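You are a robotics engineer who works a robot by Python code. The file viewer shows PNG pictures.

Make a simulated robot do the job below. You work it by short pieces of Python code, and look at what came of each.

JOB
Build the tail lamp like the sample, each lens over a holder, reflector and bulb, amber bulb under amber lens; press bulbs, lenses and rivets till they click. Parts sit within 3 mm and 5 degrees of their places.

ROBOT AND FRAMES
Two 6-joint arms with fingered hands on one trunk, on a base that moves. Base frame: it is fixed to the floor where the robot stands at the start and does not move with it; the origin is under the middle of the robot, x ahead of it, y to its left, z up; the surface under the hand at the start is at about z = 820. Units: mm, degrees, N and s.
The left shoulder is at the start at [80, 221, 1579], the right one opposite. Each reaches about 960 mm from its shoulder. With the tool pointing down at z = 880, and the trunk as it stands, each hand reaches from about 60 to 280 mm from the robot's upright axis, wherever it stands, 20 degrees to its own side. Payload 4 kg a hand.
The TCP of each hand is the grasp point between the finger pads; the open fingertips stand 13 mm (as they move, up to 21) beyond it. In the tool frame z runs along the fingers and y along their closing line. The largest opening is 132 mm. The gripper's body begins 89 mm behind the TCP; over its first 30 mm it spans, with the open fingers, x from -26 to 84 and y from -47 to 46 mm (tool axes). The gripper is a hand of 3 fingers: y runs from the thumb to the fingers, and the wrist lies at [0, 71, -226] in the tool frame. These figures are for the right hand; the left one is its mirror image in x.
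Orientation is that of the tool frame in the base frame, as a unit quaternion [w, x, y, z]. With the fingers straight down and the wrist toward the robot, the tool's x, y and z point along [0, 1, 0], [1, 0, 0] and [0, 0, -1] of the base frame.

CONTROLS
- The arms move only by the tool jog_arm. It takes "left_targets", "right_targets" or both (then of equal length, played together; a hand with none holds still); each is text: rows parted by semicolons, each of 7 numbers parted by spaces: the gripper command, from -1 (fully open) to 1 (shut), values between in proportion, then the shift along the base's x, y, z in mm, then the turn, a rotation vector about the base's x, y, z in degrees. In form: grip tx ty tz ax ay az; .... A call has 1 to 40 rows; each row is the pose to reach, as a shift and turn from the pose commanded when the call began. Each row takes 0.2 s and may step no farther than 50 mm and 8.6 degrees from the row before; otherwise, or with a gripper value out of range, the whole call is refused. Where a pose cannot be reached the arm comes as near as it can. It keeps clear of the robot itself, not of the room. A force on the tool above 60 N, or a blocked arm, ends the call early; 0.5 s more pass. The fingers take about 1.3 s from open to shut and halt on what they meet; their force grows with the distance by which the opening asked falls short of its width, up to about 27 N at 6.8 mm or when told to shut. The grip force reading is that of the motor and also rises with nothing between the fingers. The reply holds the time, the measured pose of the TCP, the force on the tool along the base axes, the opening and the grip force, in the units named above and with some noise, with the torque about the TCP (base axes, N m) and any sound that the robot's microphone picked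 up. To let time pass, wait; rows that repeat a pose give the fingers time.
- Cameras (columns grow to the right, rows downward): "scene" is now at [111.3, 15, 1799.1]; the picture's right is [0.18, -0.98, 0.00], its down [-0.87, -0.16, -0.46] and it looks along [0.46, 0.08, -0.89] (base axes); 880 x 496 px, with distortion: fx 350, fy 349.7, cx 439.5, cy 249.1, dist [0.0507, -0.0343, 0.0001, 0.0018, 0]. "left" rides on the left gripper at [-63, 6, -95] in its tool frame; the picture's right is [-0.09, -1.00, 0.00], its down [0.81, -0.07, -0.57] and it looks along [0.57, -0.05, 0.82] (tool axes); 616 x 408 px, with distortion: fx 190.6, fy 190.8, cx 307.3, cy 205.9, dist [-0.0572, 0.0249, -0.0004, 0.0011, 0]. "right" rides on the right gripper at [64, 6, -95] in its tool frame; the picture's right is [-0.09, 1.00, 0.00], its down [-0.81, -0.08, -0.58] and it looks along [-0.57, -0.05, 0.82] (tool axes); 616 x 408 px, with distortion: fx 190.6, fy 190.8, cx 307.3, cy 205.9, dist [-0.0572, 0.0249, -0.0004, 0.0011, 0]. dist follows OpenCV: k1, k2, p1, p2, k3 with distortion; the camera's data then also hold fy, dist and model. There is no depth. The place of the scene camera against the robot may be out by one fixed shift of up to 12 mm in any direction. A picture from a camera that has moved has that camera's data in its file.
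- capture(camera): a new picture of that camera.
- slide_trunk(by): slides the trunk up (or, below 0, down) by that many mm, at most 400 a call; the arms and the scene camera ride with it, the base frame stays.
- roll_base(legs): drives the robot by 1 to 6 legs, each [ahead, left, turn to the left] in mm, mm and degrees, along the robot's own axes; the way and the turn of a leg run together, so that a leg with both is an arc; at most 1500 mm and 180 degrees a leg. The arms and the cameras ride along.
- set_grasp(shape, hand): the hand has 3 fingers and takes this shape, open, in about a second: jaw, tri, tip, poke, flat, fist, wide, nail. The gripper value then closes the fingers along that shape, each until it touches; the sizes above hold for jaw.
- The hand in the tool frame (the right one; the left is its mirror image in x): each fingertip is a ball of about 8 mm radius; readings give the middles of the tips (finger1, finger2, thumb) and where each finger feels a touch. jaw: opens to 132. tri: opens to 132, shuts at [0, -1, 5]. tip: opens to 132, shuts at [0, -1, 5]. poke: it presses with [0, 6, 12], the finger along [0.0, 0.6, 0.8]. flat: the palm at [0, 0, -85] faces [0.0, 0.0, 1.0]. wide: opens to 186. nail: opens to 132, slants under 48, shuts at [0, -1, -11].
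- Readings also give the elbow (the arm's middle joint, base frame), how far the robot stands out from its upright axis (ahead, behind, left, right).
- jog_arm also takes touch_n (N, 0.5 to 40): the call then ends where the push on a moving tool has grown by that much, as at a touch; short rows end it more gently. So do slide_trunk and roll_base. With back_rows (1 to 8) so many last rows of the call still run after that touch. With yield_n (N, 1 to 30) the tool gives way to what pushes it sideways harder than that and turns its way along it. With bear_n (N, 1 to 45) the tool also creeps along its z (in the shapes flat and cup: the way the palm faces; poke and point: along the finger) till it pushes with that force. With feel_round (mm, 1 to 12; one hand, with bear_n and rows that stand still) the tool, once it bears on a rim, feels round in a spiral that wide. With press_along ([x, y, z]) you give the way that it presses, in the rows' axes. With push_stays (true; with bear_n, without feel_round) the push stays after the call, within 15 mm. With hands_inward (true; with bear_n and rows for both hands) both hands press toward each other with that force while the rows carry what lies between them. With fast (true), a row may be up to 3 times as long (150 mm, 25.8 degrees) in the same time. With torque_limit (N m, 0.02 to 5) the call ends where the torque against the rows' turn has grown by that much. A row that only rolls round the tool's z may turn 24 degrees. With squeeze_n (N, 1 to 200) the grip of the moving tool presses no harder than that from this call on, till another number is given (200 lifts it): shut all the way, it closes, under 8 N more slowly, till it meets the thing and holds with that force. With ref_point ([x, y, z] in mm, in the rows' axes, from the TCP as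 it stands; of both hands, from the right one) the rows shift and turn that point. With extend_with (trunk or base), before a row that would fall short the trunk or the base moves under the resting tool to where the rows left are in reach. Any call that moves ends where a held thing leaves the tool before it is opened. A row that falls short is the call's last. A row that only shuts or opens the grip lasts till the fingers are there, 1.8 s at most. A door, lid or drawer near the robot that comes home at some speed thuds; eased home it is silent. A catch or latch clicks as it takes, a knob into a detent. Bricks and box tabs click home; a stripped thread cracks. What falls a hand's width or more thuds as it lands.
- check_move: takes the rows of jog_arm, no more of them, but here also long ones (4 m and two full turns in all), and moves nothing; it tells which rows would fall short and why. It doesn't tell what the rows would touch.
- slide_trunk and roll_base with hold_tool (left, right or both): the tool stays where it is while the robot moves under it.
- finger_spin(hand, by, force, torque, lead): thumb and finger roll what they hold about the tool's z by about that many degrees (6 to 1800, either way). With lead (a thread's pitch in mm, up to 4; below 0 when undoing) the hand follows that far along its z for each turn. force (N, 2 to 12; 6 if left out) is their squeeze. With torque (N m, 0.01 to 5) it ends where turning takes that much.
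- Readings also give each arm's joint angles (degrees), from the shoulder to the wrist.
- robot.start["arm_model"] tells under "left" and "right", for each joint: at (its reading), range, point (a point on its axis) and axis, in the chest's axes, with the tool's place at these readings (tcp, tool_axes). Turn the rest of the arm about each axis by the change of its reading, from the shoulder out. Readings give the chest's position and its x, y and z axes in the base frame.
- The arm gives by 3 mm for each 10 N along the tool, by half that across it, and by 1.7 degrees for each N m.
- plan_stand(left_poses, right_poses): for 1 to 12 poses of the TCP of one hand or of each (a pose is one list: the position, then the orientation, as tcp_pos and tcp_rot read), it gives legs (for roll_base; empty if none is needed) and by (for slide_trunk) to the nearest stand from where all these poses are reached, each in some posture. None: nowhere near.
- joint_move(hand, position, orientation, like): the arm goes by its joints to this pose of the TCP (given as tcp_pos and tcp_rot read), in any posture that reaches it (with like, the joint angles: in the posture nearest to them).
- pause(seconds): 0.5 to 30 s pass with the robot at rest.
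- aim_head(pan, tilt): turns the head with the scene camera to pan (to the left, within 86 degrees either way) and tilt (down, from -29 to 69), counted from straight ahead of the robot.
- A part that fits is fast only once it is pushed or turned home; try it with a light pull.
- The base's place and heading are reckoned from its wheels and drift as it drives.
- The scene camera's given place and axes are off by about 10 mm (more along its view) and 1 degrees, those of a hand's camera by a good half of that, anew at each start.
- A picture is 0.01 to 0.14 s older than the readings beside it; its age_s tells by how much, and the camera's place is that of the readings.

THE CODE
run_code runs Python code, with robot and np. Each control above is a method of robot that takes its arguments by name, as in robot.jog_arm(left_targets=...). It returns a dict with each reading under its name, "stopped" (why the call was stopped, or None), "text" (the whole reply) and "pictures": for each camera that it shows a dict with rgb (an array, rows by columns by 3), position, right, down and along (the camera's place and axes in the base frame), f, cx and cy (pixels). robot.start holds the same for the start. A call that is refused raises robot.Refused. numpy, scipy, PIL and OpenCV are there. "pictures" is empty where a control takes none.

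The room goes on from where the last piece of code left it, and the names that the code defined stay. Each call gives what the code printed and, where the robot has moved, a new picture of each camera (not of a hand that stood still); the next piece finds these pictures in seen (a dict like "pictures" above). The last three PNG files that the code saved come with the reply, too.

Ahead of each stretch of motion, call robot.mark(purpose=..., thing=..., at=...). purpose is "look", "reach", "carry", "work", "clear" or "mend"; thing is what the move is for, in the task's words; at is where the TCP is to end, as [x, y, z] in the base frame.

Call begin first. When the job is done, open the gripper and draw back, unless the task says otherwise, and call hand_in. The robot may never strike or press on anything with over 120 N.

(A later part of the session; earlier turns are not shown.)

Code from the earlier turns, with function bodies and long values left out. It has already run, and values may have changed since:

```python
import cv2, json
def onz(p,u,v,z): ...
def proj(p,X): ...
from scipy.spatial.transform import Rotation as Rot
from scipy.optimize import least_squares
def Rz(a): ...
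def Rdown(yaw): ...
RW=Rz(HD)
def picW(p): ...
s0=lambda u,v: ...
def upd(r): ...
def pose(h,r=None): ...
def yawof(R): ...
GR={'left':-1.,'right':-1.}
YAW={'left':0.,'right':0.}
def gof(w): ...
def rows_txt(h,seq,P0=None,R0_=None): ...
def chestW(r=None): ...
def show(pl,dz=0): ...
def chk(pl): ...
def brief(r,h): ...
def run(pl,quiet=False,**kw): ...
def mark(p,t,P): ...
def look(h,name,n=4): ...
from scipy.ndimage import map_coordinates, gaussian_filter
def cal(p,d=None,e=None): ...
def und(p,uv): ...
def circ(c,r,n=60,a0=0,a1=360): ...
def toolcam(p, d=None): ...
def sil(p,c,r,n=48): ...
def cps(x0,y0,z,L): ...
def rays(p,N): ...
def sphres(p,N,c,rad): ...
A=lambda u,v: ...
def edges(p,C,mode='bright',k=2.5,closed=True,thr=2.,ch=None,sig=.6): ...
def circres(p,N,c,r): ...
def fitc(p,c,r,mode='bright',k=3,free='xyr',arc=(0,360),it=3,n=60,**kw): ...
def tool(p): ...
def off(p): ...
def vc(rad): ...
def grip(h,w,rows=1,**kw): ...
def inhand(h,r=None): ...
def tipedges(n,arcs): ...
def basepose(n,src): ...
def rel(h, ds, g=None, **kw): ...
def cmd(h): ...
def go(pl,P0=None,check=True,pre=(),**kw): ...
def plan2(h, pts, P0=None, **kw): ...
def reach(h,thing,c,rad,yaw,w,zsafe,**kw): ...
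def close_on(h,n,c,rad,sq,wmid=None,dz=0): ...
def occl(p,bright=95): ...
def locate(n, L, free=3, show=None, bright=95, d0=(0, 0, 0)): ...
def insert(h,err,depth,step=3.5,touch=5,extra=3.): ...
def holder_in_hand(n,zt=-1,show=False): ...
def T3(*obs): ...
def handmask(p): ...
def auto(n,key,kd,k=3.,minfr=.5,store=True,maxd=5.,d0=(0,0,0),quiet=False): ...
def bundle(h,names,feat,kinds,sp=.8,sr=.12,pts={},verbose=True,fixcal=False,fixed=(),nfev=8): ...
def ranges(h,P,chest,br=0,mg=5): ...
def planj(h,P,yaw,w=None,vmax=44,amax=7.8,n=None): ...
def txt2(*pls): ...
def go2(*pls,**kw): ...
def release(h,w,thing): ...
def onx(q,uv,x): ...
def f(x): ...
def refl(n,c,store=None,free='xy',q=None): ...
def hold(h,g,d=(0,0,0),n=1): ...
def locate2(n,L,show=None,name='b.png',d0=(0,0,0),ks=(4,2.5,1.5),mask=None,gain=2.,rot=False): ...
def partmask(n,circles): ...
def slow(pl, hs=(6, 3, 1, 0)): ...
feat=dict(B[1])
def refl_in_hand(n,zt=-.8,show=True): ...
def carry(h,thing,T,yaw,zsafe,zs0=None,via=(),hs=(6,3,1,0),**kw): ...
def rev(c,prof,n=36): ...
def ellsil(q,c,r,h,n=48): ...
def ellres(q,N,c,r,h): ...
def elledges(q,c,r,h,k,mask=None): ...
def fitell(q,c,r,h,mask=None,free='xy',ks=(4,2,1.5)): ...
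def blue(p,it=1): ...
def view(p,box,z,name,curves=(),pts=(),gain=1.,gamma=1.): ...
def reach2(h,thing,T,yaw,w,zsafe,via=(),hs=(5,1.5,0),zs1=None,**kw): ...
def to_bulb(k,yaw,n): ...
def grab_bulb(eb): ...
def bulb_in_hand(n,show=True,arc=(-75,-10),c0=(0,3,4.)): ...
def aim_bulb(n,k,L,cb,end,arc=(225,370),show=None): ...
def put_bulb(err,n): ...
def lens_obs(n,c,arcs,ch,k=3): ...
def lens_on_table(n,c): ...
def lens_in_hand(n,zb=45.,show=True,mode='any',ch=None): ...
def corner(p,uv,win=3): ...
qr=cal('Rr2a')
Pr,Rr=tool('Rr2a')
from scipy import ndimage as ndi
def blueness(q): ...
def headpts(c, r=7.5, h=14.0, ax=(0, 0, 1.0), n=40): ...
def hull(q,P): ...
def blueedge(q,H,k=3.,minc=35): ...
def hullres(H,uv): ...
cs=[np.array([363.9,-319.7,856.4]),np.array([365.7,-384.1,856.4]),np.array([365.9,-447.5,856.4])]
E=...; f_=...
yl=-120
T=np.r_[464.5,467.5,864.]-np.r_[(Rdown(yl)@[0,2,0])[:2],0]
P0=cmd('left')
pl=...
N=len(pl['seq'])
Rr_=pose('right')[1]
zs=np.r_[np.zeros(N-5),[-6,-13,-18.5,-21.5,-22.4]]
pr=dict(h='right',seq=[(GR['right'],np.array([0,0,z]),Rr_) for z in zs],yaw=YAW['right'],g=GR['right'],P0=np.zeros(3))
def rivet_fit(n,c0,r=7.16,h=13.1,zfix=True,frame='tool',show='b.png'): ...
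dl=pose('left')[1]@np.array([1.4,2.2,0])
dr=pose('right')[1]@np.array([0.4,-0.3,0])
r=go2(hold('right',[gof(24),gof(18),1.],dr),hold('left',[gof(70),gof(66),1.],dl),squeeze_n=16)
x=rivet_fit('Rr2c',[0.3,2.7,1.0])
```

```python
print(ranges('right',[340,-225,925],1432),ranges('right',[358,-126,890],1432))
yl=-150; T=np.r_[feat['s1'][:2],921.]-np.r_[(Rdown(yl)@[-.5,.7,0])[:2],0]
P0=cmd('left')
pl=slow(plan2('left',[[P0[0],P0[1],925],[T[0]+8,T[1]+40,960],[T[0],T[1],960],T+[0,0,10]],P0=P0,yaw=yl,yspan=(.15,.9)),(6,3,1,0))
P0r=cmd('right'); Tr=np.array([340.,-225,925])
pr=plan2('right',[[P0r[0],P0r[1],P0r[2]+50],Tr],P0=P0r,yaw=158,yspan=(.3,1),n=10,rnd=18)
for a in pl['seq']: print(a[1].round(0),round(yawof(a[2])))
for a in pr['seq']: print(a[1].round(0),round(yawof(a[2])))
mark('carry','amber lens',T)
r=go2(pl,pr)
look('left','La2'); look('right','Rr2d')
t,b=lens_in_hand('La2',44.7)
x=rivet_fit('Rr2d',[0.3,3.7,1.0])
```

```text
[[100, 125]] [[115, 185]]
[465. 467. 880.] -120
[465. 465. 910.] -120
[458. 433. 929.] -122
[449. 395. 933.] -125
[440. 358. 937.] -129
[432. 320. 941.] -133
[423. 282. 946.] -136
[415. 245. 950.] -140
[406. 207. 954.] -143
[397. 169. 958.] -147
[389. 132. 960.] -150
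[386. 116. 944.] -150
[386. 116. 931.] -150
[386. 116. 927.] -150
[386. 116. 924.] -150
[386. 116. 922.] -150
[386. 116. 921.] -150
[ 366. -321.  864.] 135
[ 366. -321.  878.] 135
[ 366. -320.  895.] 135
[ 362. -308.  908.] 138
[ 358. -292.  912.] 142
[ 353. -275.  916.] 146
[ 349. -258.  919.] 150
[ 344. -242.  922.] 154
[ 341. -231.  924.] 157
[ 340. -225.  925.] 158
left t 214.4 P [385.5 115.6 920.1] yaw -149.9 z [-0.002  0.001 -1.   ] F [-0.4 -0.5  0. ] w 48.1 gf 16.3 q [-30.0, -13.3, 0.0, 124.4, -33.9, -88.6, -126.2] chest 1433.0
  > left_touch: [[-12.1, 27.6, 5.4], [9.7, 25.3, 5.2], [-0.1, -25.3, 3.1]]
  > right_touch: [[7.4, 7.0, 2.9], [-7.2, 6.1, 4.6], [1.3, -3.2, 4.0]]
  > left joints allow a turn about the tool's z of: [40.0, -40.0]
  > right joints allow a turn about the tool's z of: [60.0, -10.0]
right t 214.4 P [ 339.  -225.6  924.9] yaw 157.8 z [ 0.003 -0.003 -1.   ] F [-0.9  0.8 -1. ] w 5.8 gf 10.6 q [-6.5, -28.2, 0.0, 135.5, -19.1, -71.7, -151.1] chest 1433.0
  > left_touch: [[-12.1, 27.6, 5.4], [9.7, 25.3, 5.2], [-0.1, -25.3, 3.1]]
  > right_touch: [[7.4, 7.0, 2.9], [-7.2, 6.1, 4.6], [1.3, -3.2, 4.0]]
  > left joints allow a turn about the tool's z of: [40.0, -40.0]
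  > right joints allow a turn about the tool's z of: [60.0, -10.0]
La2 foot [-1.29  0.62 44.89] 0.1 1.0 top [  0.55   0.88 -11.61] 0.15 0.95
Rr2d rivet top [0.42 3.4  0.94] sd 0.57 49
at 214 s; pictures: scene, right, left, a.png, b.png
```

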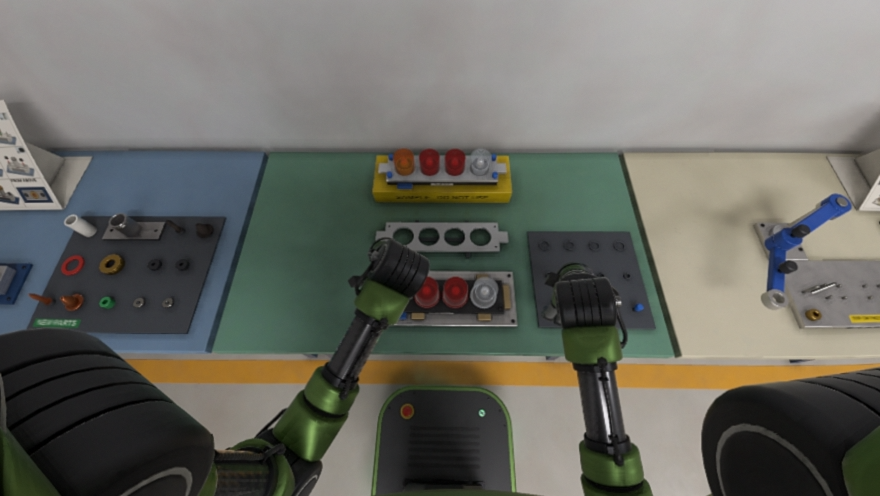

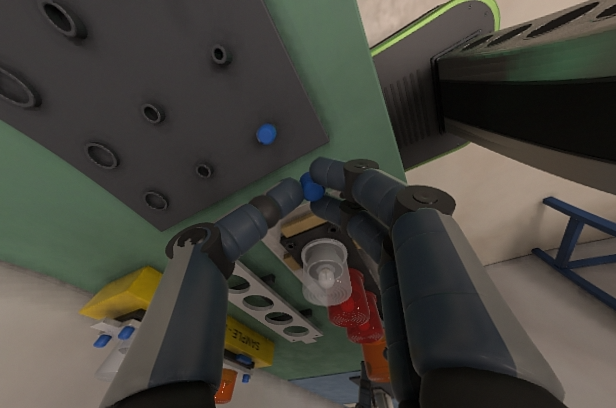

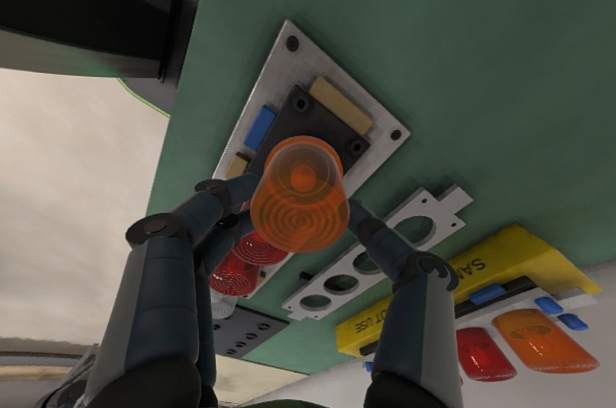

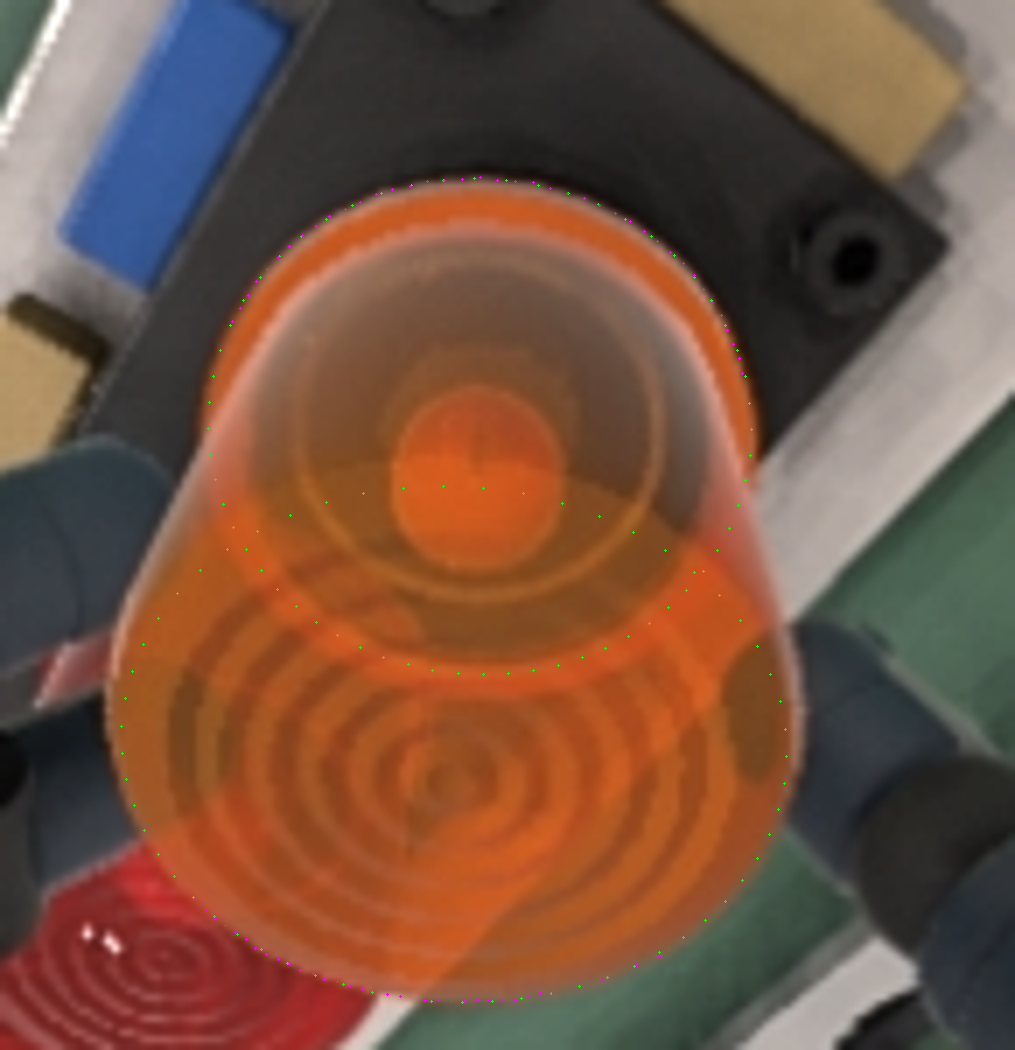

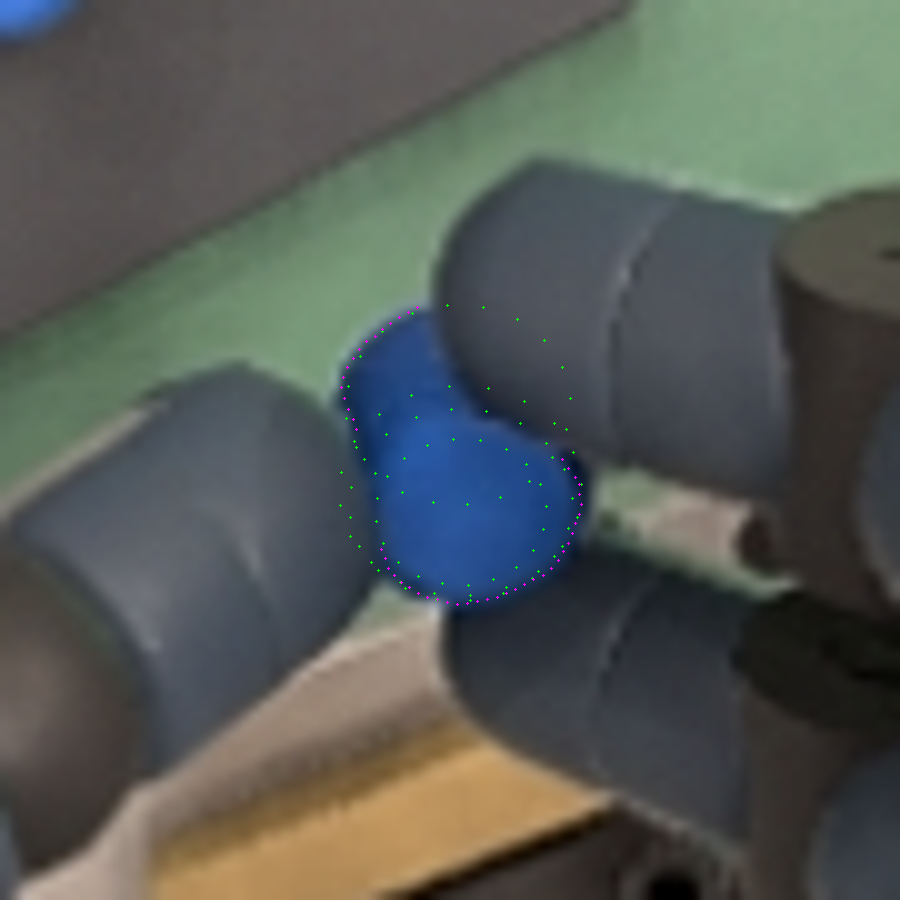

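```python
pm=partmask('La2',[(b,31.4),(t,27.6)]); P,R=tool('La2'); q=cal('La2')
d1=locate2('La2',[('o3','bo'),('o4','bo')],mask=pm,show=(260,70,400,210))
d2=locate2('La2',[('o3','bo'),('o4','bo'),('z1','bz'),('z2','bz'),('k3','bh'),('k4','bh')],mask=pm)
foot=P+R@b; print('foot',foot.round(1),'P',P.round(1),'cmd',cmd('left').round(1))
for z in (871.8,869.5,867.5):
    c,r_,uv,e,fr=fitc(q,np.r_[feat['s1'][:2],z]+[d1[0],d1[1],0],22.,'ridge',k=2,free='xyr',ch=[1,1,0]); print('rim',c.round(1),r_.round(1),e,fr,'foot-rim',(foot-c).round(1))
print('err',(foot[:2]-feat['s1'][:2]-d1[:2]).round(2),(foot[:2]-feat['s1'][:2]-d2[:2]).round(2))
```

```text
shift [-1.36  1.47  1.57] n 49 in 0.96
   o3bo [-0. -0.] 24   o4bo [0. 0.] 24
shift [-1.17  1.29  0.47] n 126 in 0.97
   o3bo [-0.2  0. ] 24   o4bo [0.3 0.1] 24   z1bz [ 0.  -0.3] 18   z2bz [ 2.  -1.4] 11   k3bh [-0.3 -0.1] 24   k4bh [-0.3  0.2] 24
foot [384.7 116.6 876. ] P [385.8 115.8 920.9] cmd [386.3 115.8 921. ]
rim [384.3 116.3 871.8] 21.7 0.25 0.77 foot-rim [0.4 0.3 4.2]
rim [384.9 115.3 869.5] 22.1 0.26 0.77 foot-rim [-0.2  1.3  6.5]
rim [385.4 114.5 867.5] 22.4 0.26 0.78 foot-rim [-0.7  2.1  8.5]
err [ 0.67 -0.53] [ 0.48 -0.36]
at 214 s; pictures: scene, b.png
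```

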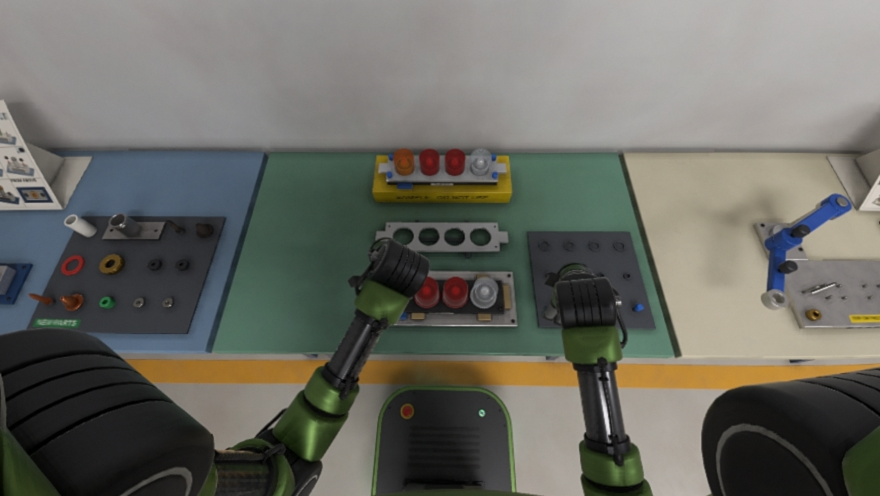

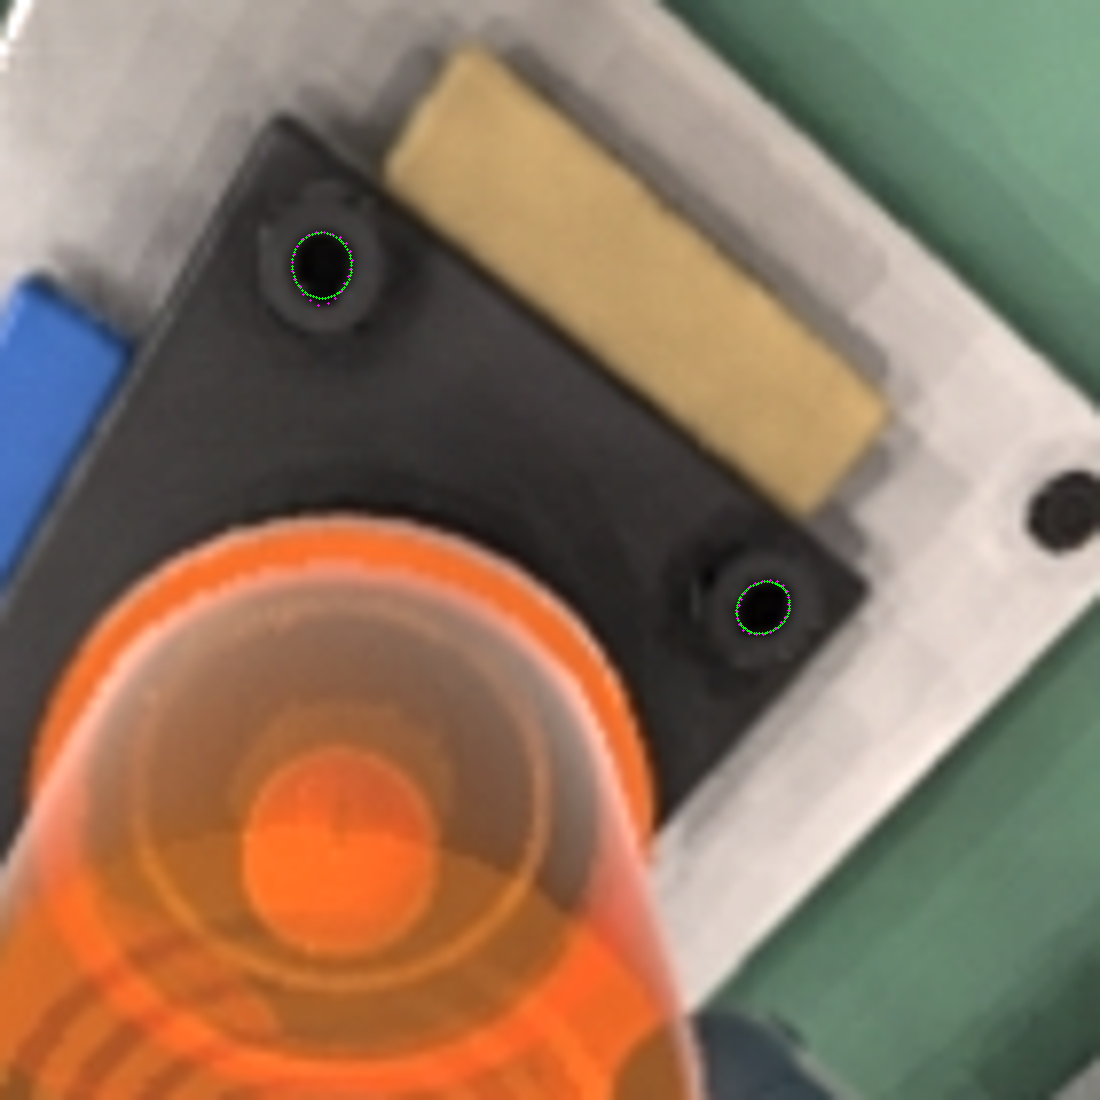

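```python
mark('work','amber lens',[386,116,887])
r=insert('left',[0.3,0.1,5],29,touch=6,step=4.5)
if 'snap' in r['text']:
    r=rel('left',[[0,0,1.3]]*3)
```

```text
left t 217.2 P [384.5 114.3 886.2] yaw -149.9 z [-0.002  0.001 -1.   ] F [1.7 0.3 1.6] w 48.1 gf 16.3 q [-30.1, -14.4, 0.0, 119.5, -34.1, -83.6, -122.7] chest 1432.9
  > left_touch: [[-11.5, 26.9, 5.4], [9.2, 23.9, 6.2], [0.0, -27.0, 4.2]]
  > right_touch: [[7.2, 8.0, 3.9], [-7.6, 6.3, 5.5], [1.7, -3.9, 3.5]]
  > left joints allow a turn about the tool's z of: [40.0, -50.0]
  > heard: snap
  > stopped in row 9 (left hand): the force on the tool changed by as much as was asked; the commanded pose now lies on the row's line, as far along as the tool got
  STOPPED stopped in row 9 (left hand): the force on the tool changed by as much as was asked; the commanded pose now lies on the row's line, as far along as the tool got
left t 217.8 P [384.4 114.4 886.4] yaw -149.9 z [-0.002  0.001 -1.   ] F [ 2.1 -3.1 -0.3] w 48.1 gf 15.7 q [-30.1, -14.4, 0.0, 119.5, -34.1, -83.6, -122.8] chest 1432.9
  > left_mean force: [1.83, -1.77, -0.63]
  > left_touch: [[-11.8, 26.1, 4.4], [8.8, 23.9, 4.8], [0.3, -26.8, 4.0]]
  > right_mean force: [-0.18, 0.03, -0.22]
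  > right_touch: [[7.3, 7.0, 4.2], [-6.9, 6.1, 4.2], [0.4, -3.8, 4.1]]
  > left joints allow a turn about the tool's z of: [40.0, -50.0]
at 218 s; pictures: scene, left
```

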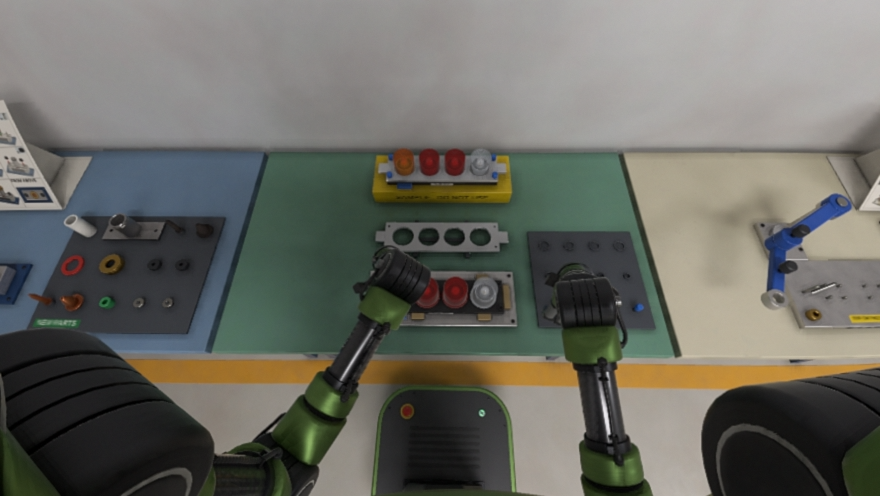

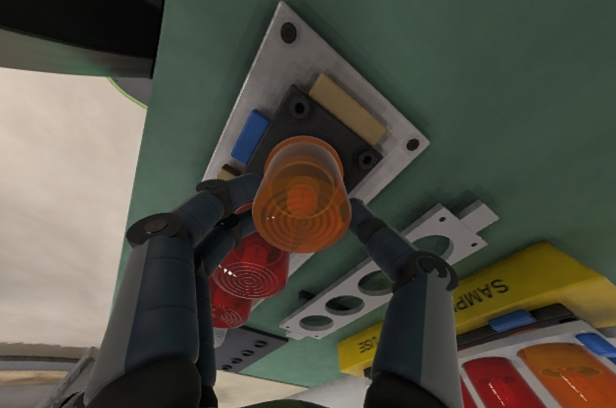

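```python
print({k:np.round(v,2) for k,v in feat.items() if k[0] in 'zks'})
Zc=np.mean([feat[k][:2] for k in('z1','z2','z3','z4')],0); Sc=np.mean([feat[k][:2] for k in('s1','s2','s3','s4')],0)
def heading(keys):
    A=np.array([feat[k][:2] for k in keys]); p=np.polyfit(A[:,1],A[:,0],1); return np.degrees(np.arctan(-p[0]))
print(Zc,Sc,heading(['z1','z2','z3','z4']),heading(['s1','s2','s3','s4']),heading(['k1','k3']),heading(['k2','k4']),heading(['o1','o3']),heading(['o2','o4']))
def line(a,b,n=40): return np.linspace(a,b,n)
def bezel_curves(c,ang,z,hw=41,hl=149,th=7):
    Rm=Rz(ang); T=lambda P:(np.array(P)@Rm.T)+[c[0],c[1],z]
    cs=[]
    for dz in (0,-th):
        for s in(-1,1): cs+=[T(line([s*hw,-hl,dz],[s*hw,hl,dz],100)),T(line([-hw,s*hl,dz],[hw,s*hl,dz],30))]
    for v in(102,34,-34,-102): cs.append(T(circ(np.array([0,v,0.]),28.4)))
    for u in(-30,30):
        for v in(-140,140): cs.append(T(circ(np.array([u,v,0.]),2.95,12)))
    return cs
q=cal('Ll1c'); view(q,(310,60,600,320),4,'a.png',bezel_curves(Zc+[-2,1.4],.6,844.1-1.7),gain=1.2)
```

```text
{'s2': array([386.16,  47.75]), 's1': array([385.37, 115.66]), 's4': array([387.48, -88.2 ]), 's3': array([386.85, -20.22]), 'z4': array([552.09, -86.17]), 'z3': array([551.29, -18.32]), 'z2': array([550.71,  49.4 ]), 'z1': array([549.7 , 116.83]), 'k1': array([ 522.5 , -125.27]), 'k2': array([ 582.53, -124.88]), 'k3': array([519.08, 155.04]), 'k4': array([578.94, 155.32])}
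[550.94816895  15.43560928] [386.4655652   13.74728861] 0.6561437313914178 0.5920729188293606 0.7000749967977665 0.7351741964657718 0.4998896937474378 0.6897451929383441
at 218 s; pictures: a.png
```

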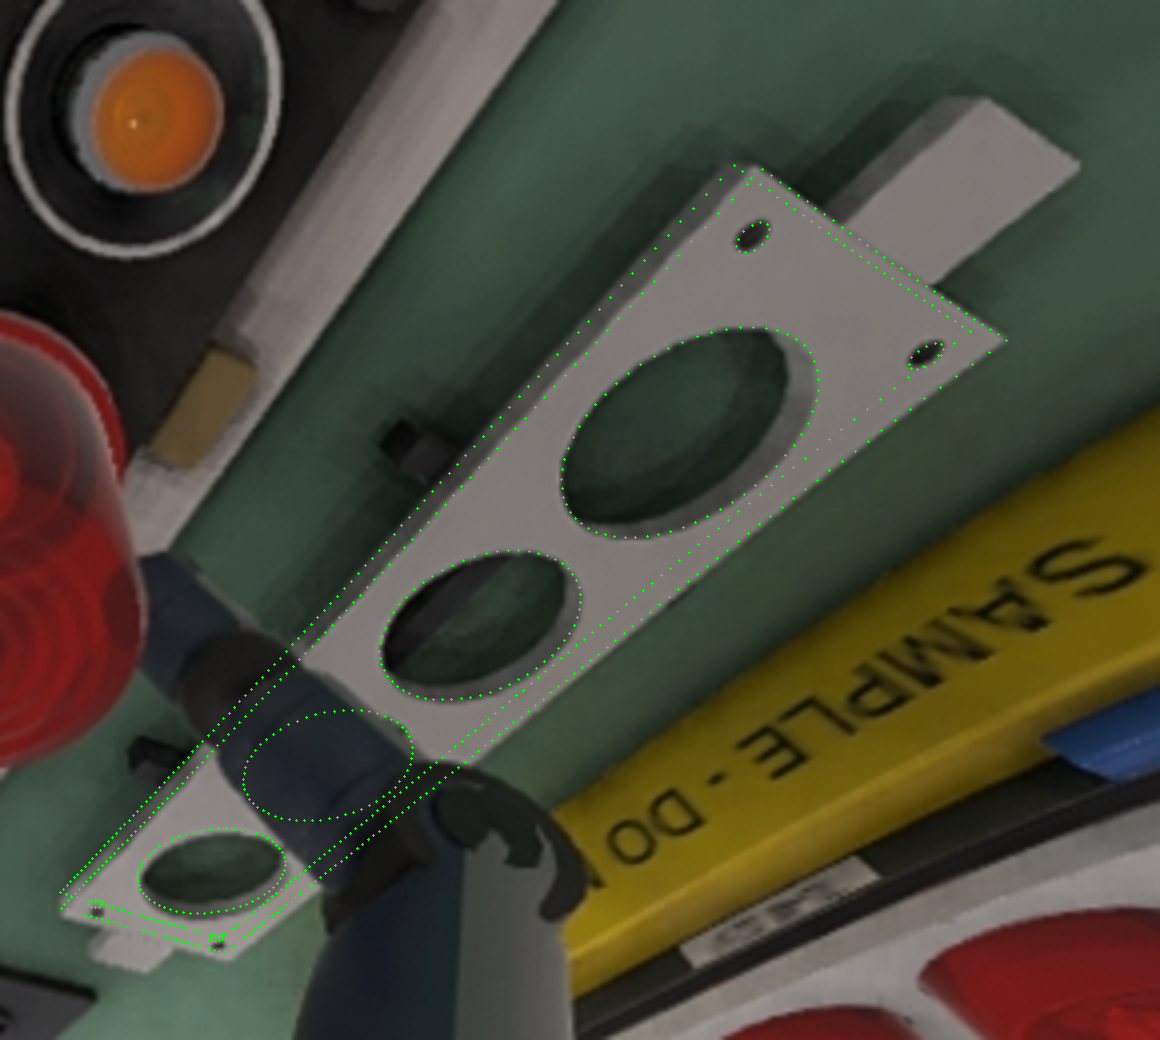

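```python
qs=picW(seen['scene']) if 'picW' in globals() else None
try:
    for uv in ([440,202],[440,186]): print(onz(qs,np.array([uv],float),822.),onz(qs,np.array([uv],float),860.))
except Exception as ex: print(ex)
mark('work','amber lens',pose('left')[0]+[0,0,1])
r=rel('left',[[0,0,1.1]]*3)
Fz=(np.array(r['left_mean force'])@RW)[2]; print('pull',Fz)
assert Fz<-1.5
release('left',72,'amber lens')
yl=-179.3; T=np.r_[Zc,845.6]+[.3,0,0]
P0=cmd('left')
pl=slow(plan2('left',[[P0[0],P0[1],942],[T[0],T[1],925],T+[0,0,9]],P0=P0,yaw=yl,w=100,yspan=(.15,.85),gspan=(.2,.7)),(5,1.5,0))
for a in pl['seq']: print(a[1].round(0),round(yawof(a[2])),round(a[0],2))
mark('reach','bezel',T)
r=go(pl)
look('left','Lz0')
print(r['left_fingertips'])
```

```text
onz() missing 1 required positional argument: 'z'
left t 218.5 P [384.4 114.4 886.6] yaw -149.9 z [-0.002  0.001 -1.   ] F [ 0.7 -3.2 -3.7] w 48.0 gf 15.9 q [-30.1, -14.4, 0.0, 119.6, -34.1, -83.7, -122.8] chest 1432.2
  > left_mean force: [2.78, -2.17, -2.83]
  > left_touch: [[-12.0, 27.0, 4.5], [9.3, 23.5, 5.3], [-0.1, -27.5, 4.1]]
  > right_mean force: [-0.17, 0.13, 0.21]
  > right_touch: [[7.3, 7.6, 4.1], [-7.0, 5.4, 5.1], [0.6, -4.5, 3.6]]
  > left joints allow a turn about the tool's z of: [40.0, -50.0]
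pull -2.8299999999999996
left t 220.6 P [383.8 114.  886.6] yaw -149.9 z [-0.002  0.001 -1.   ] F [1.1 0.1 0.1] w 70.3 gf 0.1 q [-30.3, -14.4, 0.0, 119.5, -34.2, -83.7, -122.6] chest 1432.4
  > left_mean force: [0.41, -0.24, -0.81]
  > right_mean force: [0.33, 0.03, -0.1]
  > right_touch: [[7.4, 7.1, 4.2], [-6.6, 6.2, 5.1], [0.5, -3.4, 3.6]]
  > left joints allow a turn about the tool's z of: [40.0, -50.0]
[386. 116. 905.] -150 -0.09
[394. 111. 934.] -151 -0.09
[428.  90. 938.] -156 -0.18
[463.  69. 934.] -162 -0.3
[498.  48. 930.] -168 -0.42
[532.  27. 925.] -174 -0.52
[551.  15. 895.] -179 -0.52
[551.  15. 868.] -179 -0.52
[551.  15. 855.] -179 -0.52
[551.  15. 851.] -179 -0.52
[551.  15. 847.] -179 -0.52
[551.  15. 846.] -179 -0.52
left t 223.9 P [551.7  14.1 845.8] yaw -179.6 z [ 0.001  0.006 -1.   ] F [ 0.6 -0.   0.1] w 99.8 gf 0.0 q [-27.5, 10.6, 0.0, 85.9, -20.2, -61.4, -148.3] chest 1432.5
  > right_touch: [[7.7, 6.7, 4.4], [-6.7, 5.4, 5.1], [1.6, -4.0, 4.4]]
  > left joints allow a turn about the tool's z of: [10.0, -100.0]
[[-11.9, 58.0, 5.2], [12.2, 57.3, 6.0], [0.6, -58.7, 4.1]]
at 224 s; pictures: scene, left
```

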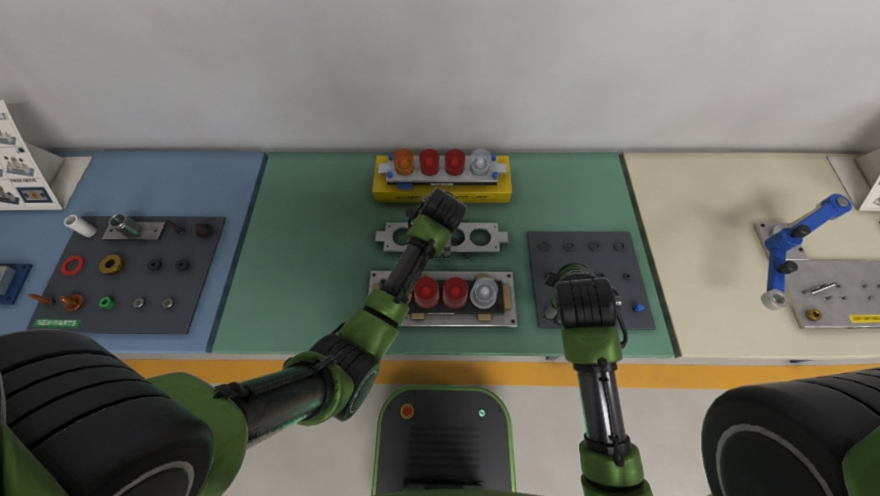

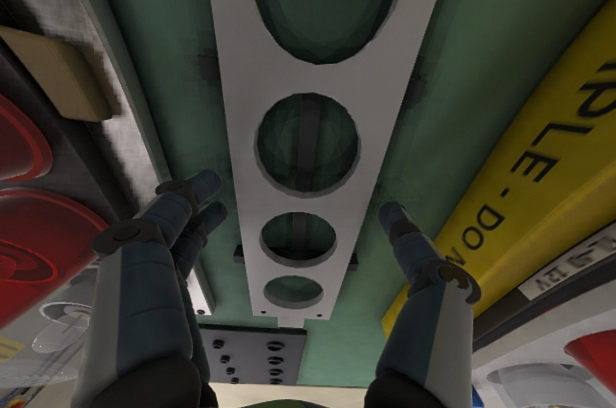

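```python
q=cal('Lz0'); P,R=tool('Lz0'); print(P)
view(q,(170,0,470,340),3.6,'a.png',bezel_curves(Zc,.66,844.1),gain=1.8)
```

```text
[550.10504255  15.14870491 845.25821652]
at 224 s; pictures: a.png
```

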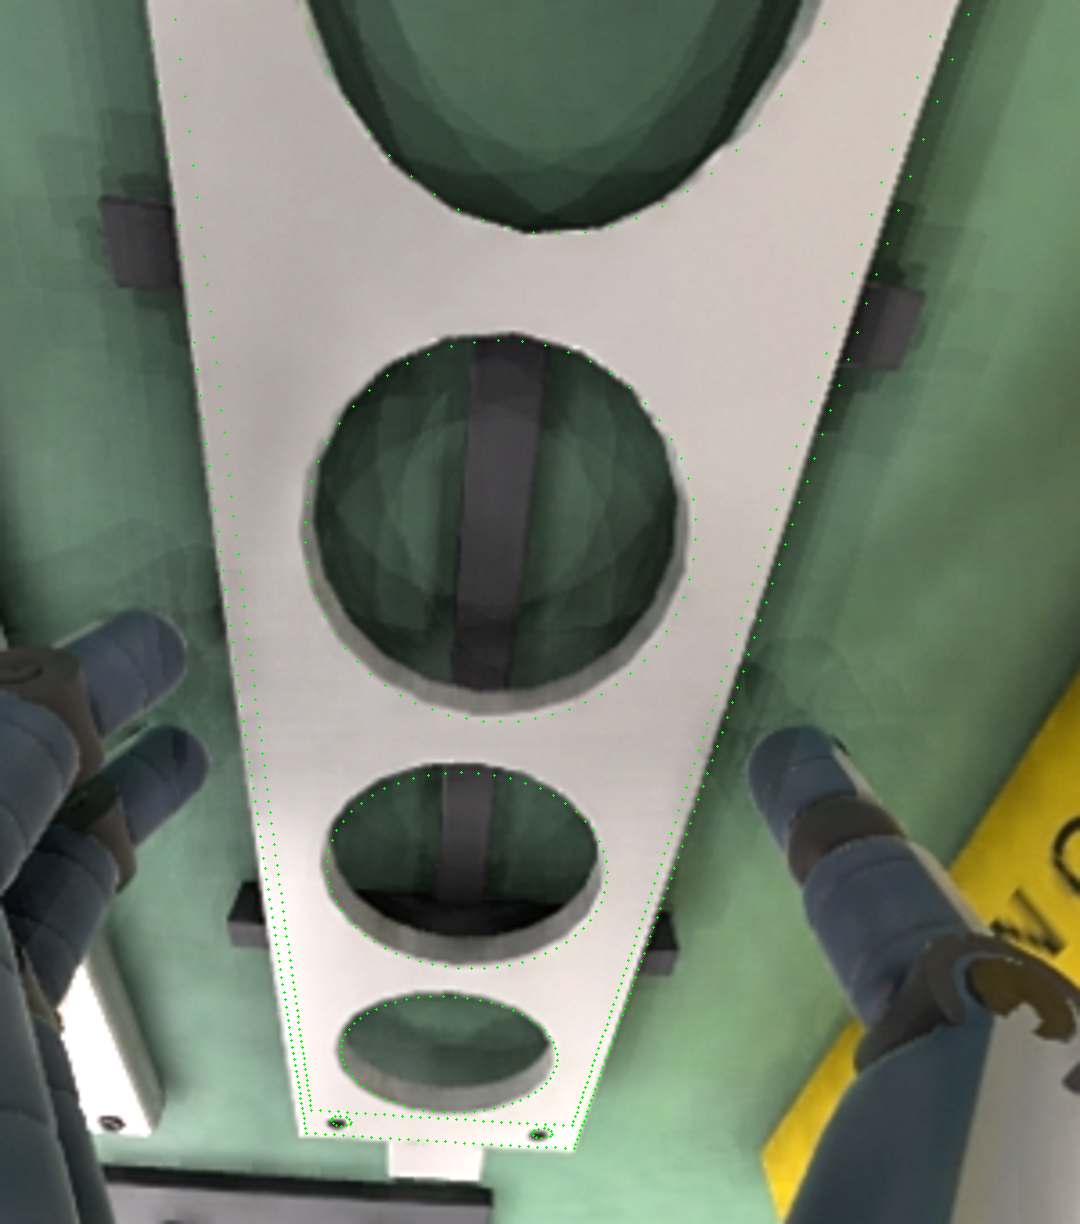

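```python
def normals(uv,closed):
    tg=np.roll(uv,-1,0)-np.roll(uv,1,0) if closed else np.gradient(uv,axis=0)
    n=np.c_[tg[:,1],-tg[:,0]]; return n/(np.linalg.norm(n,axis=1)[:,None]+1e-9)
def snap(q,uv,nr,pol,k,ch=(1,0,0),sig=.6,thr=4.):
    # pol +1: brighter along the normal; -1: darker; 0: either
    im=gaussian_filter(q['rgb'].astype(float)@np.array(ch,float),sig)
    ts=np.arange(-k-.5,k+.51,.125); S=uv[:,None,:]+ts[None,:,None]*nr[:,None,:]
    V=map_coordinates(im,[S[...,1],S[...,0]],order=3,mode='nearest'); G=V[:,8:]-V[:,:-8]; t2=ts[4:-4]
    sc=np.abs(G) if pol==0 else G*pol; j=sc.argmax(1); H,Wd=im.shape
    ok=(j>0)&(j<len(t2)-1)&(sc.max(1)>thr)&(uv[:,0]>3)&(uv[:,0]<Wd-4)&(uv[:,1]>3)&(uv[:,1]<H-4)
    return uv+t2[j][:,None]*nr,ok
def fitmodel(q,model,x0,free,ks=(4,2.5,1.5,1.5),mask=None,prior=None,thr=4.):
    # model(x) -> list of (points, points moved to the bright side, name)
    x=dict(x0)
    for k in ks:
        obs=[]
        for i,(C,Cb,nm,*rest) in enumerate(model(x)):
            uv=proj(q,C); nr=normals(uv,False); sg=np.sign(((proj(q,Cb)-uv)*nr).sum(1)); nr=nr*sg[:,None]
            e,ok=snap(q,uv,nr,rest[1] if len(rest)>1 else 1,k,ch=rest[0] if rest else (1,0,0),thr=thr)
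            ok&=((C-q['position'])@q['along'])>20
            if mask is not None: ok&=~mask[np.round(e[:,1]).astype(int).clip(0,mask.shape[0]-1),np.round(e[:,0]).astype(int).clip(0,mask.shape[1]-1)]
            obs.append((e,nr,ok,nm))
        def res(v,split=False):
            xx=dict(x); xx.update(zip(free,v)); out=[(((proj(q,m[0])-e)*nr).sum(1))[ok] for m,(e,nr,ok,_) in zip(model(xx),obs)]
            if split: return out
            return np.r_[np.concatenate(out),[(xx[a]-m_)/s_ for a,(m_,s_) in (prior or {}).items()]]
        o=least_squares(res,[x[a] for a in free],loss='cauchy',f_scale=.35); x.update(zip(free,o.x))
    rs=res(o.x,True)
    print({a:round(float(x[a]),2) for a in free},'in',round(float(np.mean(np.abs(o.fun)<.7)),2),len(o.fun))
    print('   ',[(ob[3],len(r_),round(float(np.median(r_)),2) if len(r_) else None) for ob,r_ in zip(obs,rs)])
    return x,[e[ok] for e,nr,ok,_ in obs]
def bzT(x):
    Rm=Rz(x['yaw'])@Rot.from_rotvec(np.radians([x['rx'],x['ry'],0])).as_matrix()
    return lambda P:np.array(P)@Rm.T+[x['x'],x['y'],x['z']]
def bzmodel(camv=1,bottom=True,holes=(102,34,-34,-102),small=((30,-140),(-30,-140)),sides=(-140,110)):
    def model(x):
        T=bzT(x); L=[]; hw=x['hw']; rh=x['rh']
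        for s in(-1,1):
            C=line([s*hw,sides[0],0],[s*hw,sides[1],0],60); L.append((T(C),T(C-[s,0,0]),'side%d'%s))
        for v in holes:
            c=np.array([0,v,0.]); L.append((T(circ(c,rh,48)),T(circ(c,rh+1,48)),'h%d'%v))
            if bottom and v<100:
                a=(235,305) if camv>0 else (55,125); c=c-[0,0,x['th']]
                L.append((T(circ(c,rh,12,*a)),T(circ(c,rh+1,12,*a)),'b%d'%v))
        for u,v in small:
            c=np.array([u,v,0.]); L.append((T(circ(c,2.95,12)),T(circ(c,4,12)),'k%d,%d'%(u,v)))
        return L
    return model
X0=dict(x=Zc[0],y=Zc[1]+1,z=843.5,yaw=.66,rx=0,ry=0,hw=41,rh=28.4,th=7)
xz,E=fitmodel(q,bzmodel(),X0,['x','y','z','yaw','rx','ry','hw','rh','th'])
c=np.array([xz['x'],xz['y'],xz['z']]); print('in tool',(R.T@(c-P)).round(2),'tool yaw',yawof(R),R[:,2])
view(q,(170,0,470,340),3.6,'a.png',[m[0] for m in bzmodel()(xz)],E,gain=1.8)
```

```text
{'x': 549.98, 'y': 15.77, 'z': 842.02, 'yaw': 0.49, 'rx': -1.05, 'ry': 0.07, 'hw': 41.92, 'rh': 28.57, 'th': 7.79} in 0.97 326
    [('side-1', 54, -0.0), ('side1', 56, -0.0), ('h102', 15, 0.15), ('h34', 45, -0.12), ('b34', 12, -0.12), ('h-34', 48, -0.0), ('b-34', 12, 0.12), ('h-102', 48, 0.01), ('b-102', 12, -0.0), ('k30,-140', 12, 0.25), ('k-30,-140', 12, 0.25)]
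in tool [-0.61  0.13  3.24] tool yaw -179.7298075463995 [ 0.00138928  0.00399201 -0.99999107]
at 224 s; pictures: a.png
```

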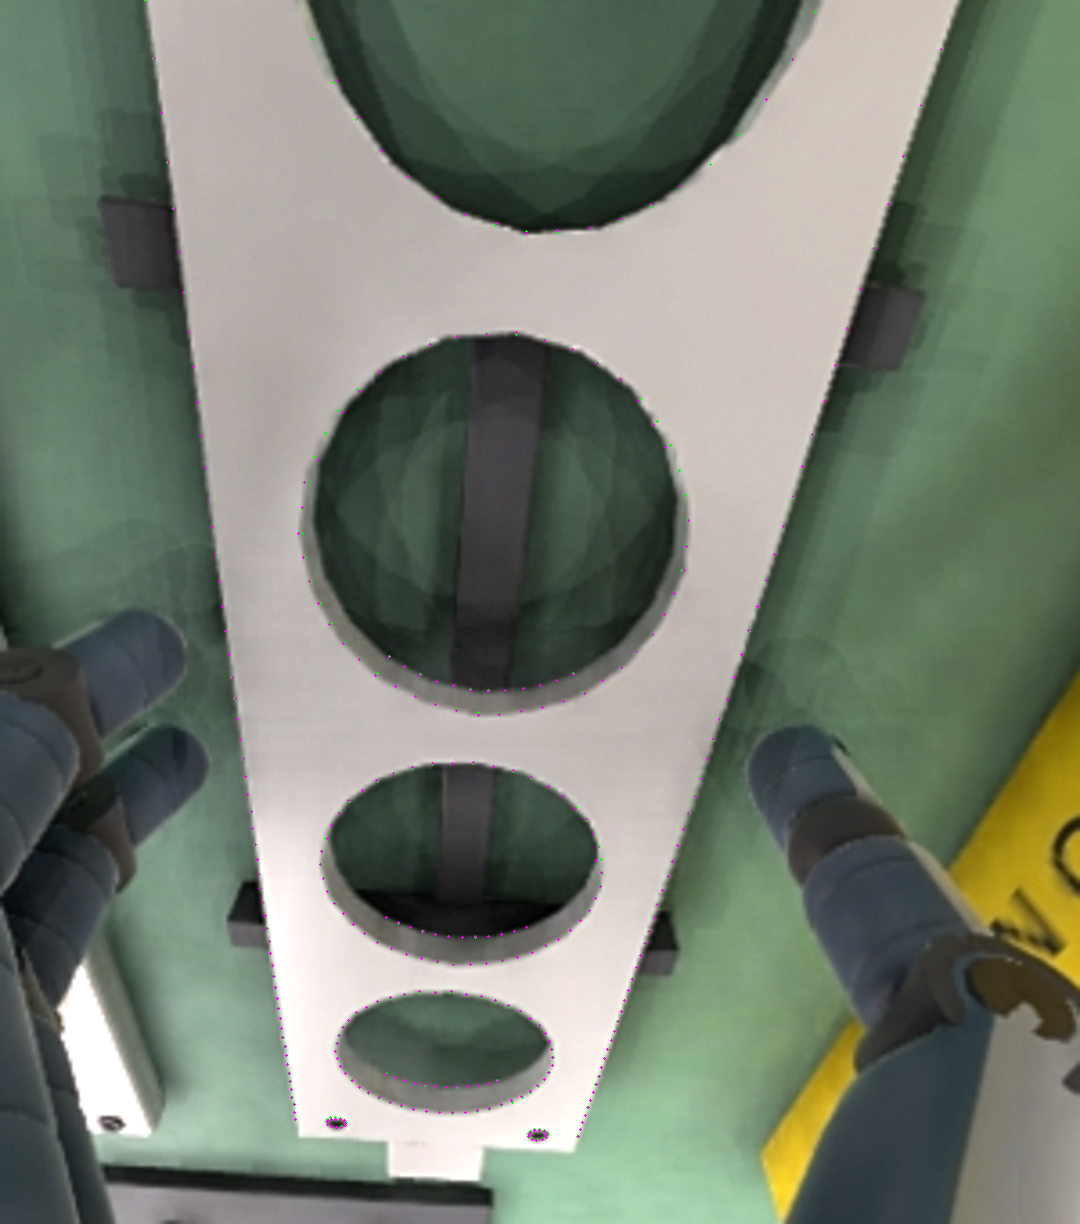

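```python
mark('reach','bezel',pose('left')[0])
r=rel('left',[[0,0,-.4]]*3,g=[gof(93),gof(89),1.],squeeze_n=24)
print(r['left_fingertips'])
look('left','Lz1'); q=cal('Lz1'); P,R=tool('Lz1')
xz1,E=fitmodel(q,bzmodel(),xz,['x','y','z','yaw','rx','ry'],mask=None)
c=np.array([xz1['x'],xz1['y'],xz1['z']]); print('in tool',(R.T@(c-P)).round(2),'tool yaw',yawof(R),R[:,2])
```

```text
left t 225.6 P [551.7  15.6 844.5] yaw -179.6 z [-0.001  0.004 -1.   ] F [ 0.8  0.6 -0.4] w 76.8 gf 24.4 q [-27.4, 10.7, 0.0, 85.6, -20.1, -61.3, -148.3] chest 1432.5
  > left_mean force: [-0.08, 0.2, 0.12]
  > left_touch: [[-12.1, 43.6, 5.1], [10.9, 43.1, 5.4], [-0.2, -40.9, 4.4]]
  > right_mean force: [-0.2, 0.05, -0.04]
  > right_touch: [[7.1, 7.8, 3.2], [-6.8, 6.9, 4.2], [1.0, -4.9, 3.4]]
  > left joints allow a turn about the tool's z of: [10.0, -100.0]
[[-12.8, 48.3, 4.9], [12.6, 48.3, 4.8], [0.6, -46.5, 4.3]]
{'x': 548.98, 'y': 16.36, 'z': 842.14, 'yaw': 0.43, 'rx': -1.04, 'ry': -0.13} in 0.97 318
    [('side-1', 51, -0.0), ('side1', 54, 0.07), ('h102', 15, 0.37), ('h34', 43, -0.0), ('b34', 12, -0.12), ('h-34', 48, -0.0), ('b-34', 12, 0.07), ('h-102', 47, -0.0), ('b-102', 12, -0.0), ('k30,-140', 12, 0.18), ('k-30,-140', 12, 0.06)]
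in tool [-0.46  1.27  2.28] tool yaw -179.71961065849678 [-0.00129044  0.00444592 -0.99998928]
at 226 s; pictures: scene, left
```

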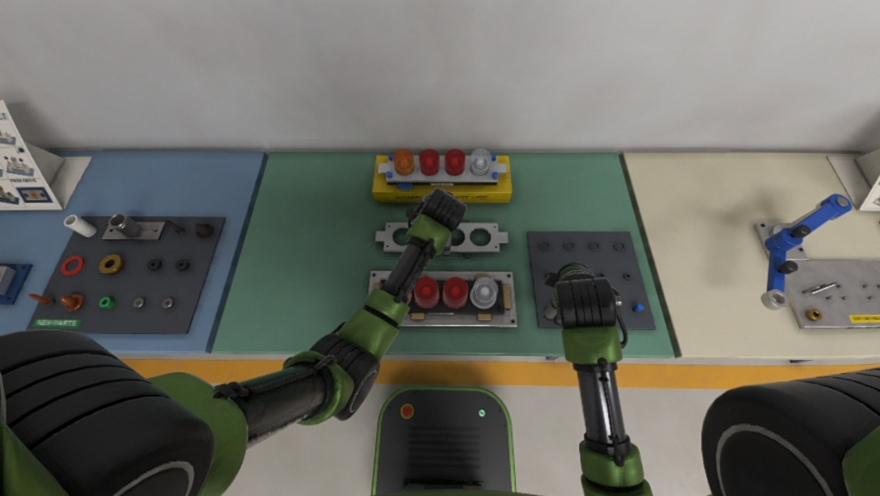

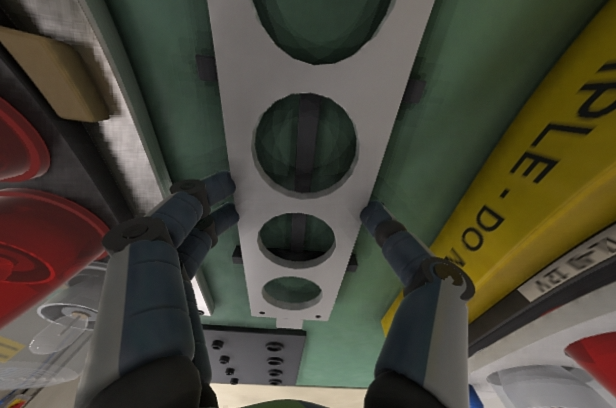

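```python
P0=cmd('left'); Rm=pose('left')[1]
T=np.array([P0[0]-163.4,P0[1]-1.7,917.5])
pl=slow(plan2('left',[[P0[0],P0[1],935],[T[0],T[1],935],T+[0,0,7]],P0=P0,vmax=34,rnd=22),(3,1,0))
pl['seq']=[(g,P_,Rm) for g,P_,_ in pl['seq']]
print(P0)
for a in pl['seq']: print(a[1].round(0))
mark('carry','bezel',T)
r=go(pl)
look('left','Lz2'); look('right','Rz2'); q=cal('Lz2'); P,R=tool('Lz2')
x0=dict(xz1); x0.update(x=P[0]-1.2,y=P[1]+.5,z=P[2]-2.3)
view(q,(170,0,470,340),3.6,'a.png',[m[0] for m in bzmodel()(x0)],gain=1.5)
```

```text
[551.95298967  15.447633   844.99126209]
[552.  15. 857.]
[552.  15. 882.]
[552.  15. 912.]
[534.  15. 933.]
[504.  15. 935.]
[473.  15. 935.]
[443.  14. 935.]
[412.  14. 935.]
[392.  14. 933.]
[389.  14. 924.]
[389.  14. 920.]
[389.  14. 918.]
[389.  14. 918.]
left t 228.6 P [388.   14.1 918. ] yaw -179.6 z [ 0.001  0.006 -1.   ] F [-0.2  0.2 -1.8] w 76.8 gf 24.0 q [-41.5, -8.3, 0.0, 119.5, -25.9, -80.3, -141.1] chest 1432.8
  > left_touch: [[-11.6, 43.0, 5.0], [11.8, 42.5, 5.2], [-0.5, -41.3, 4.7]]
  > right_touch: [[6.3, 6.7, 4.4], [-8.1, 5.6, 4.8], [0.8, -4.0, 4.1]]
  > left joints allow a turn about the tool's z of: [20.0, -60.0]
at 229 s; pictures: scene, left, a.png
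```

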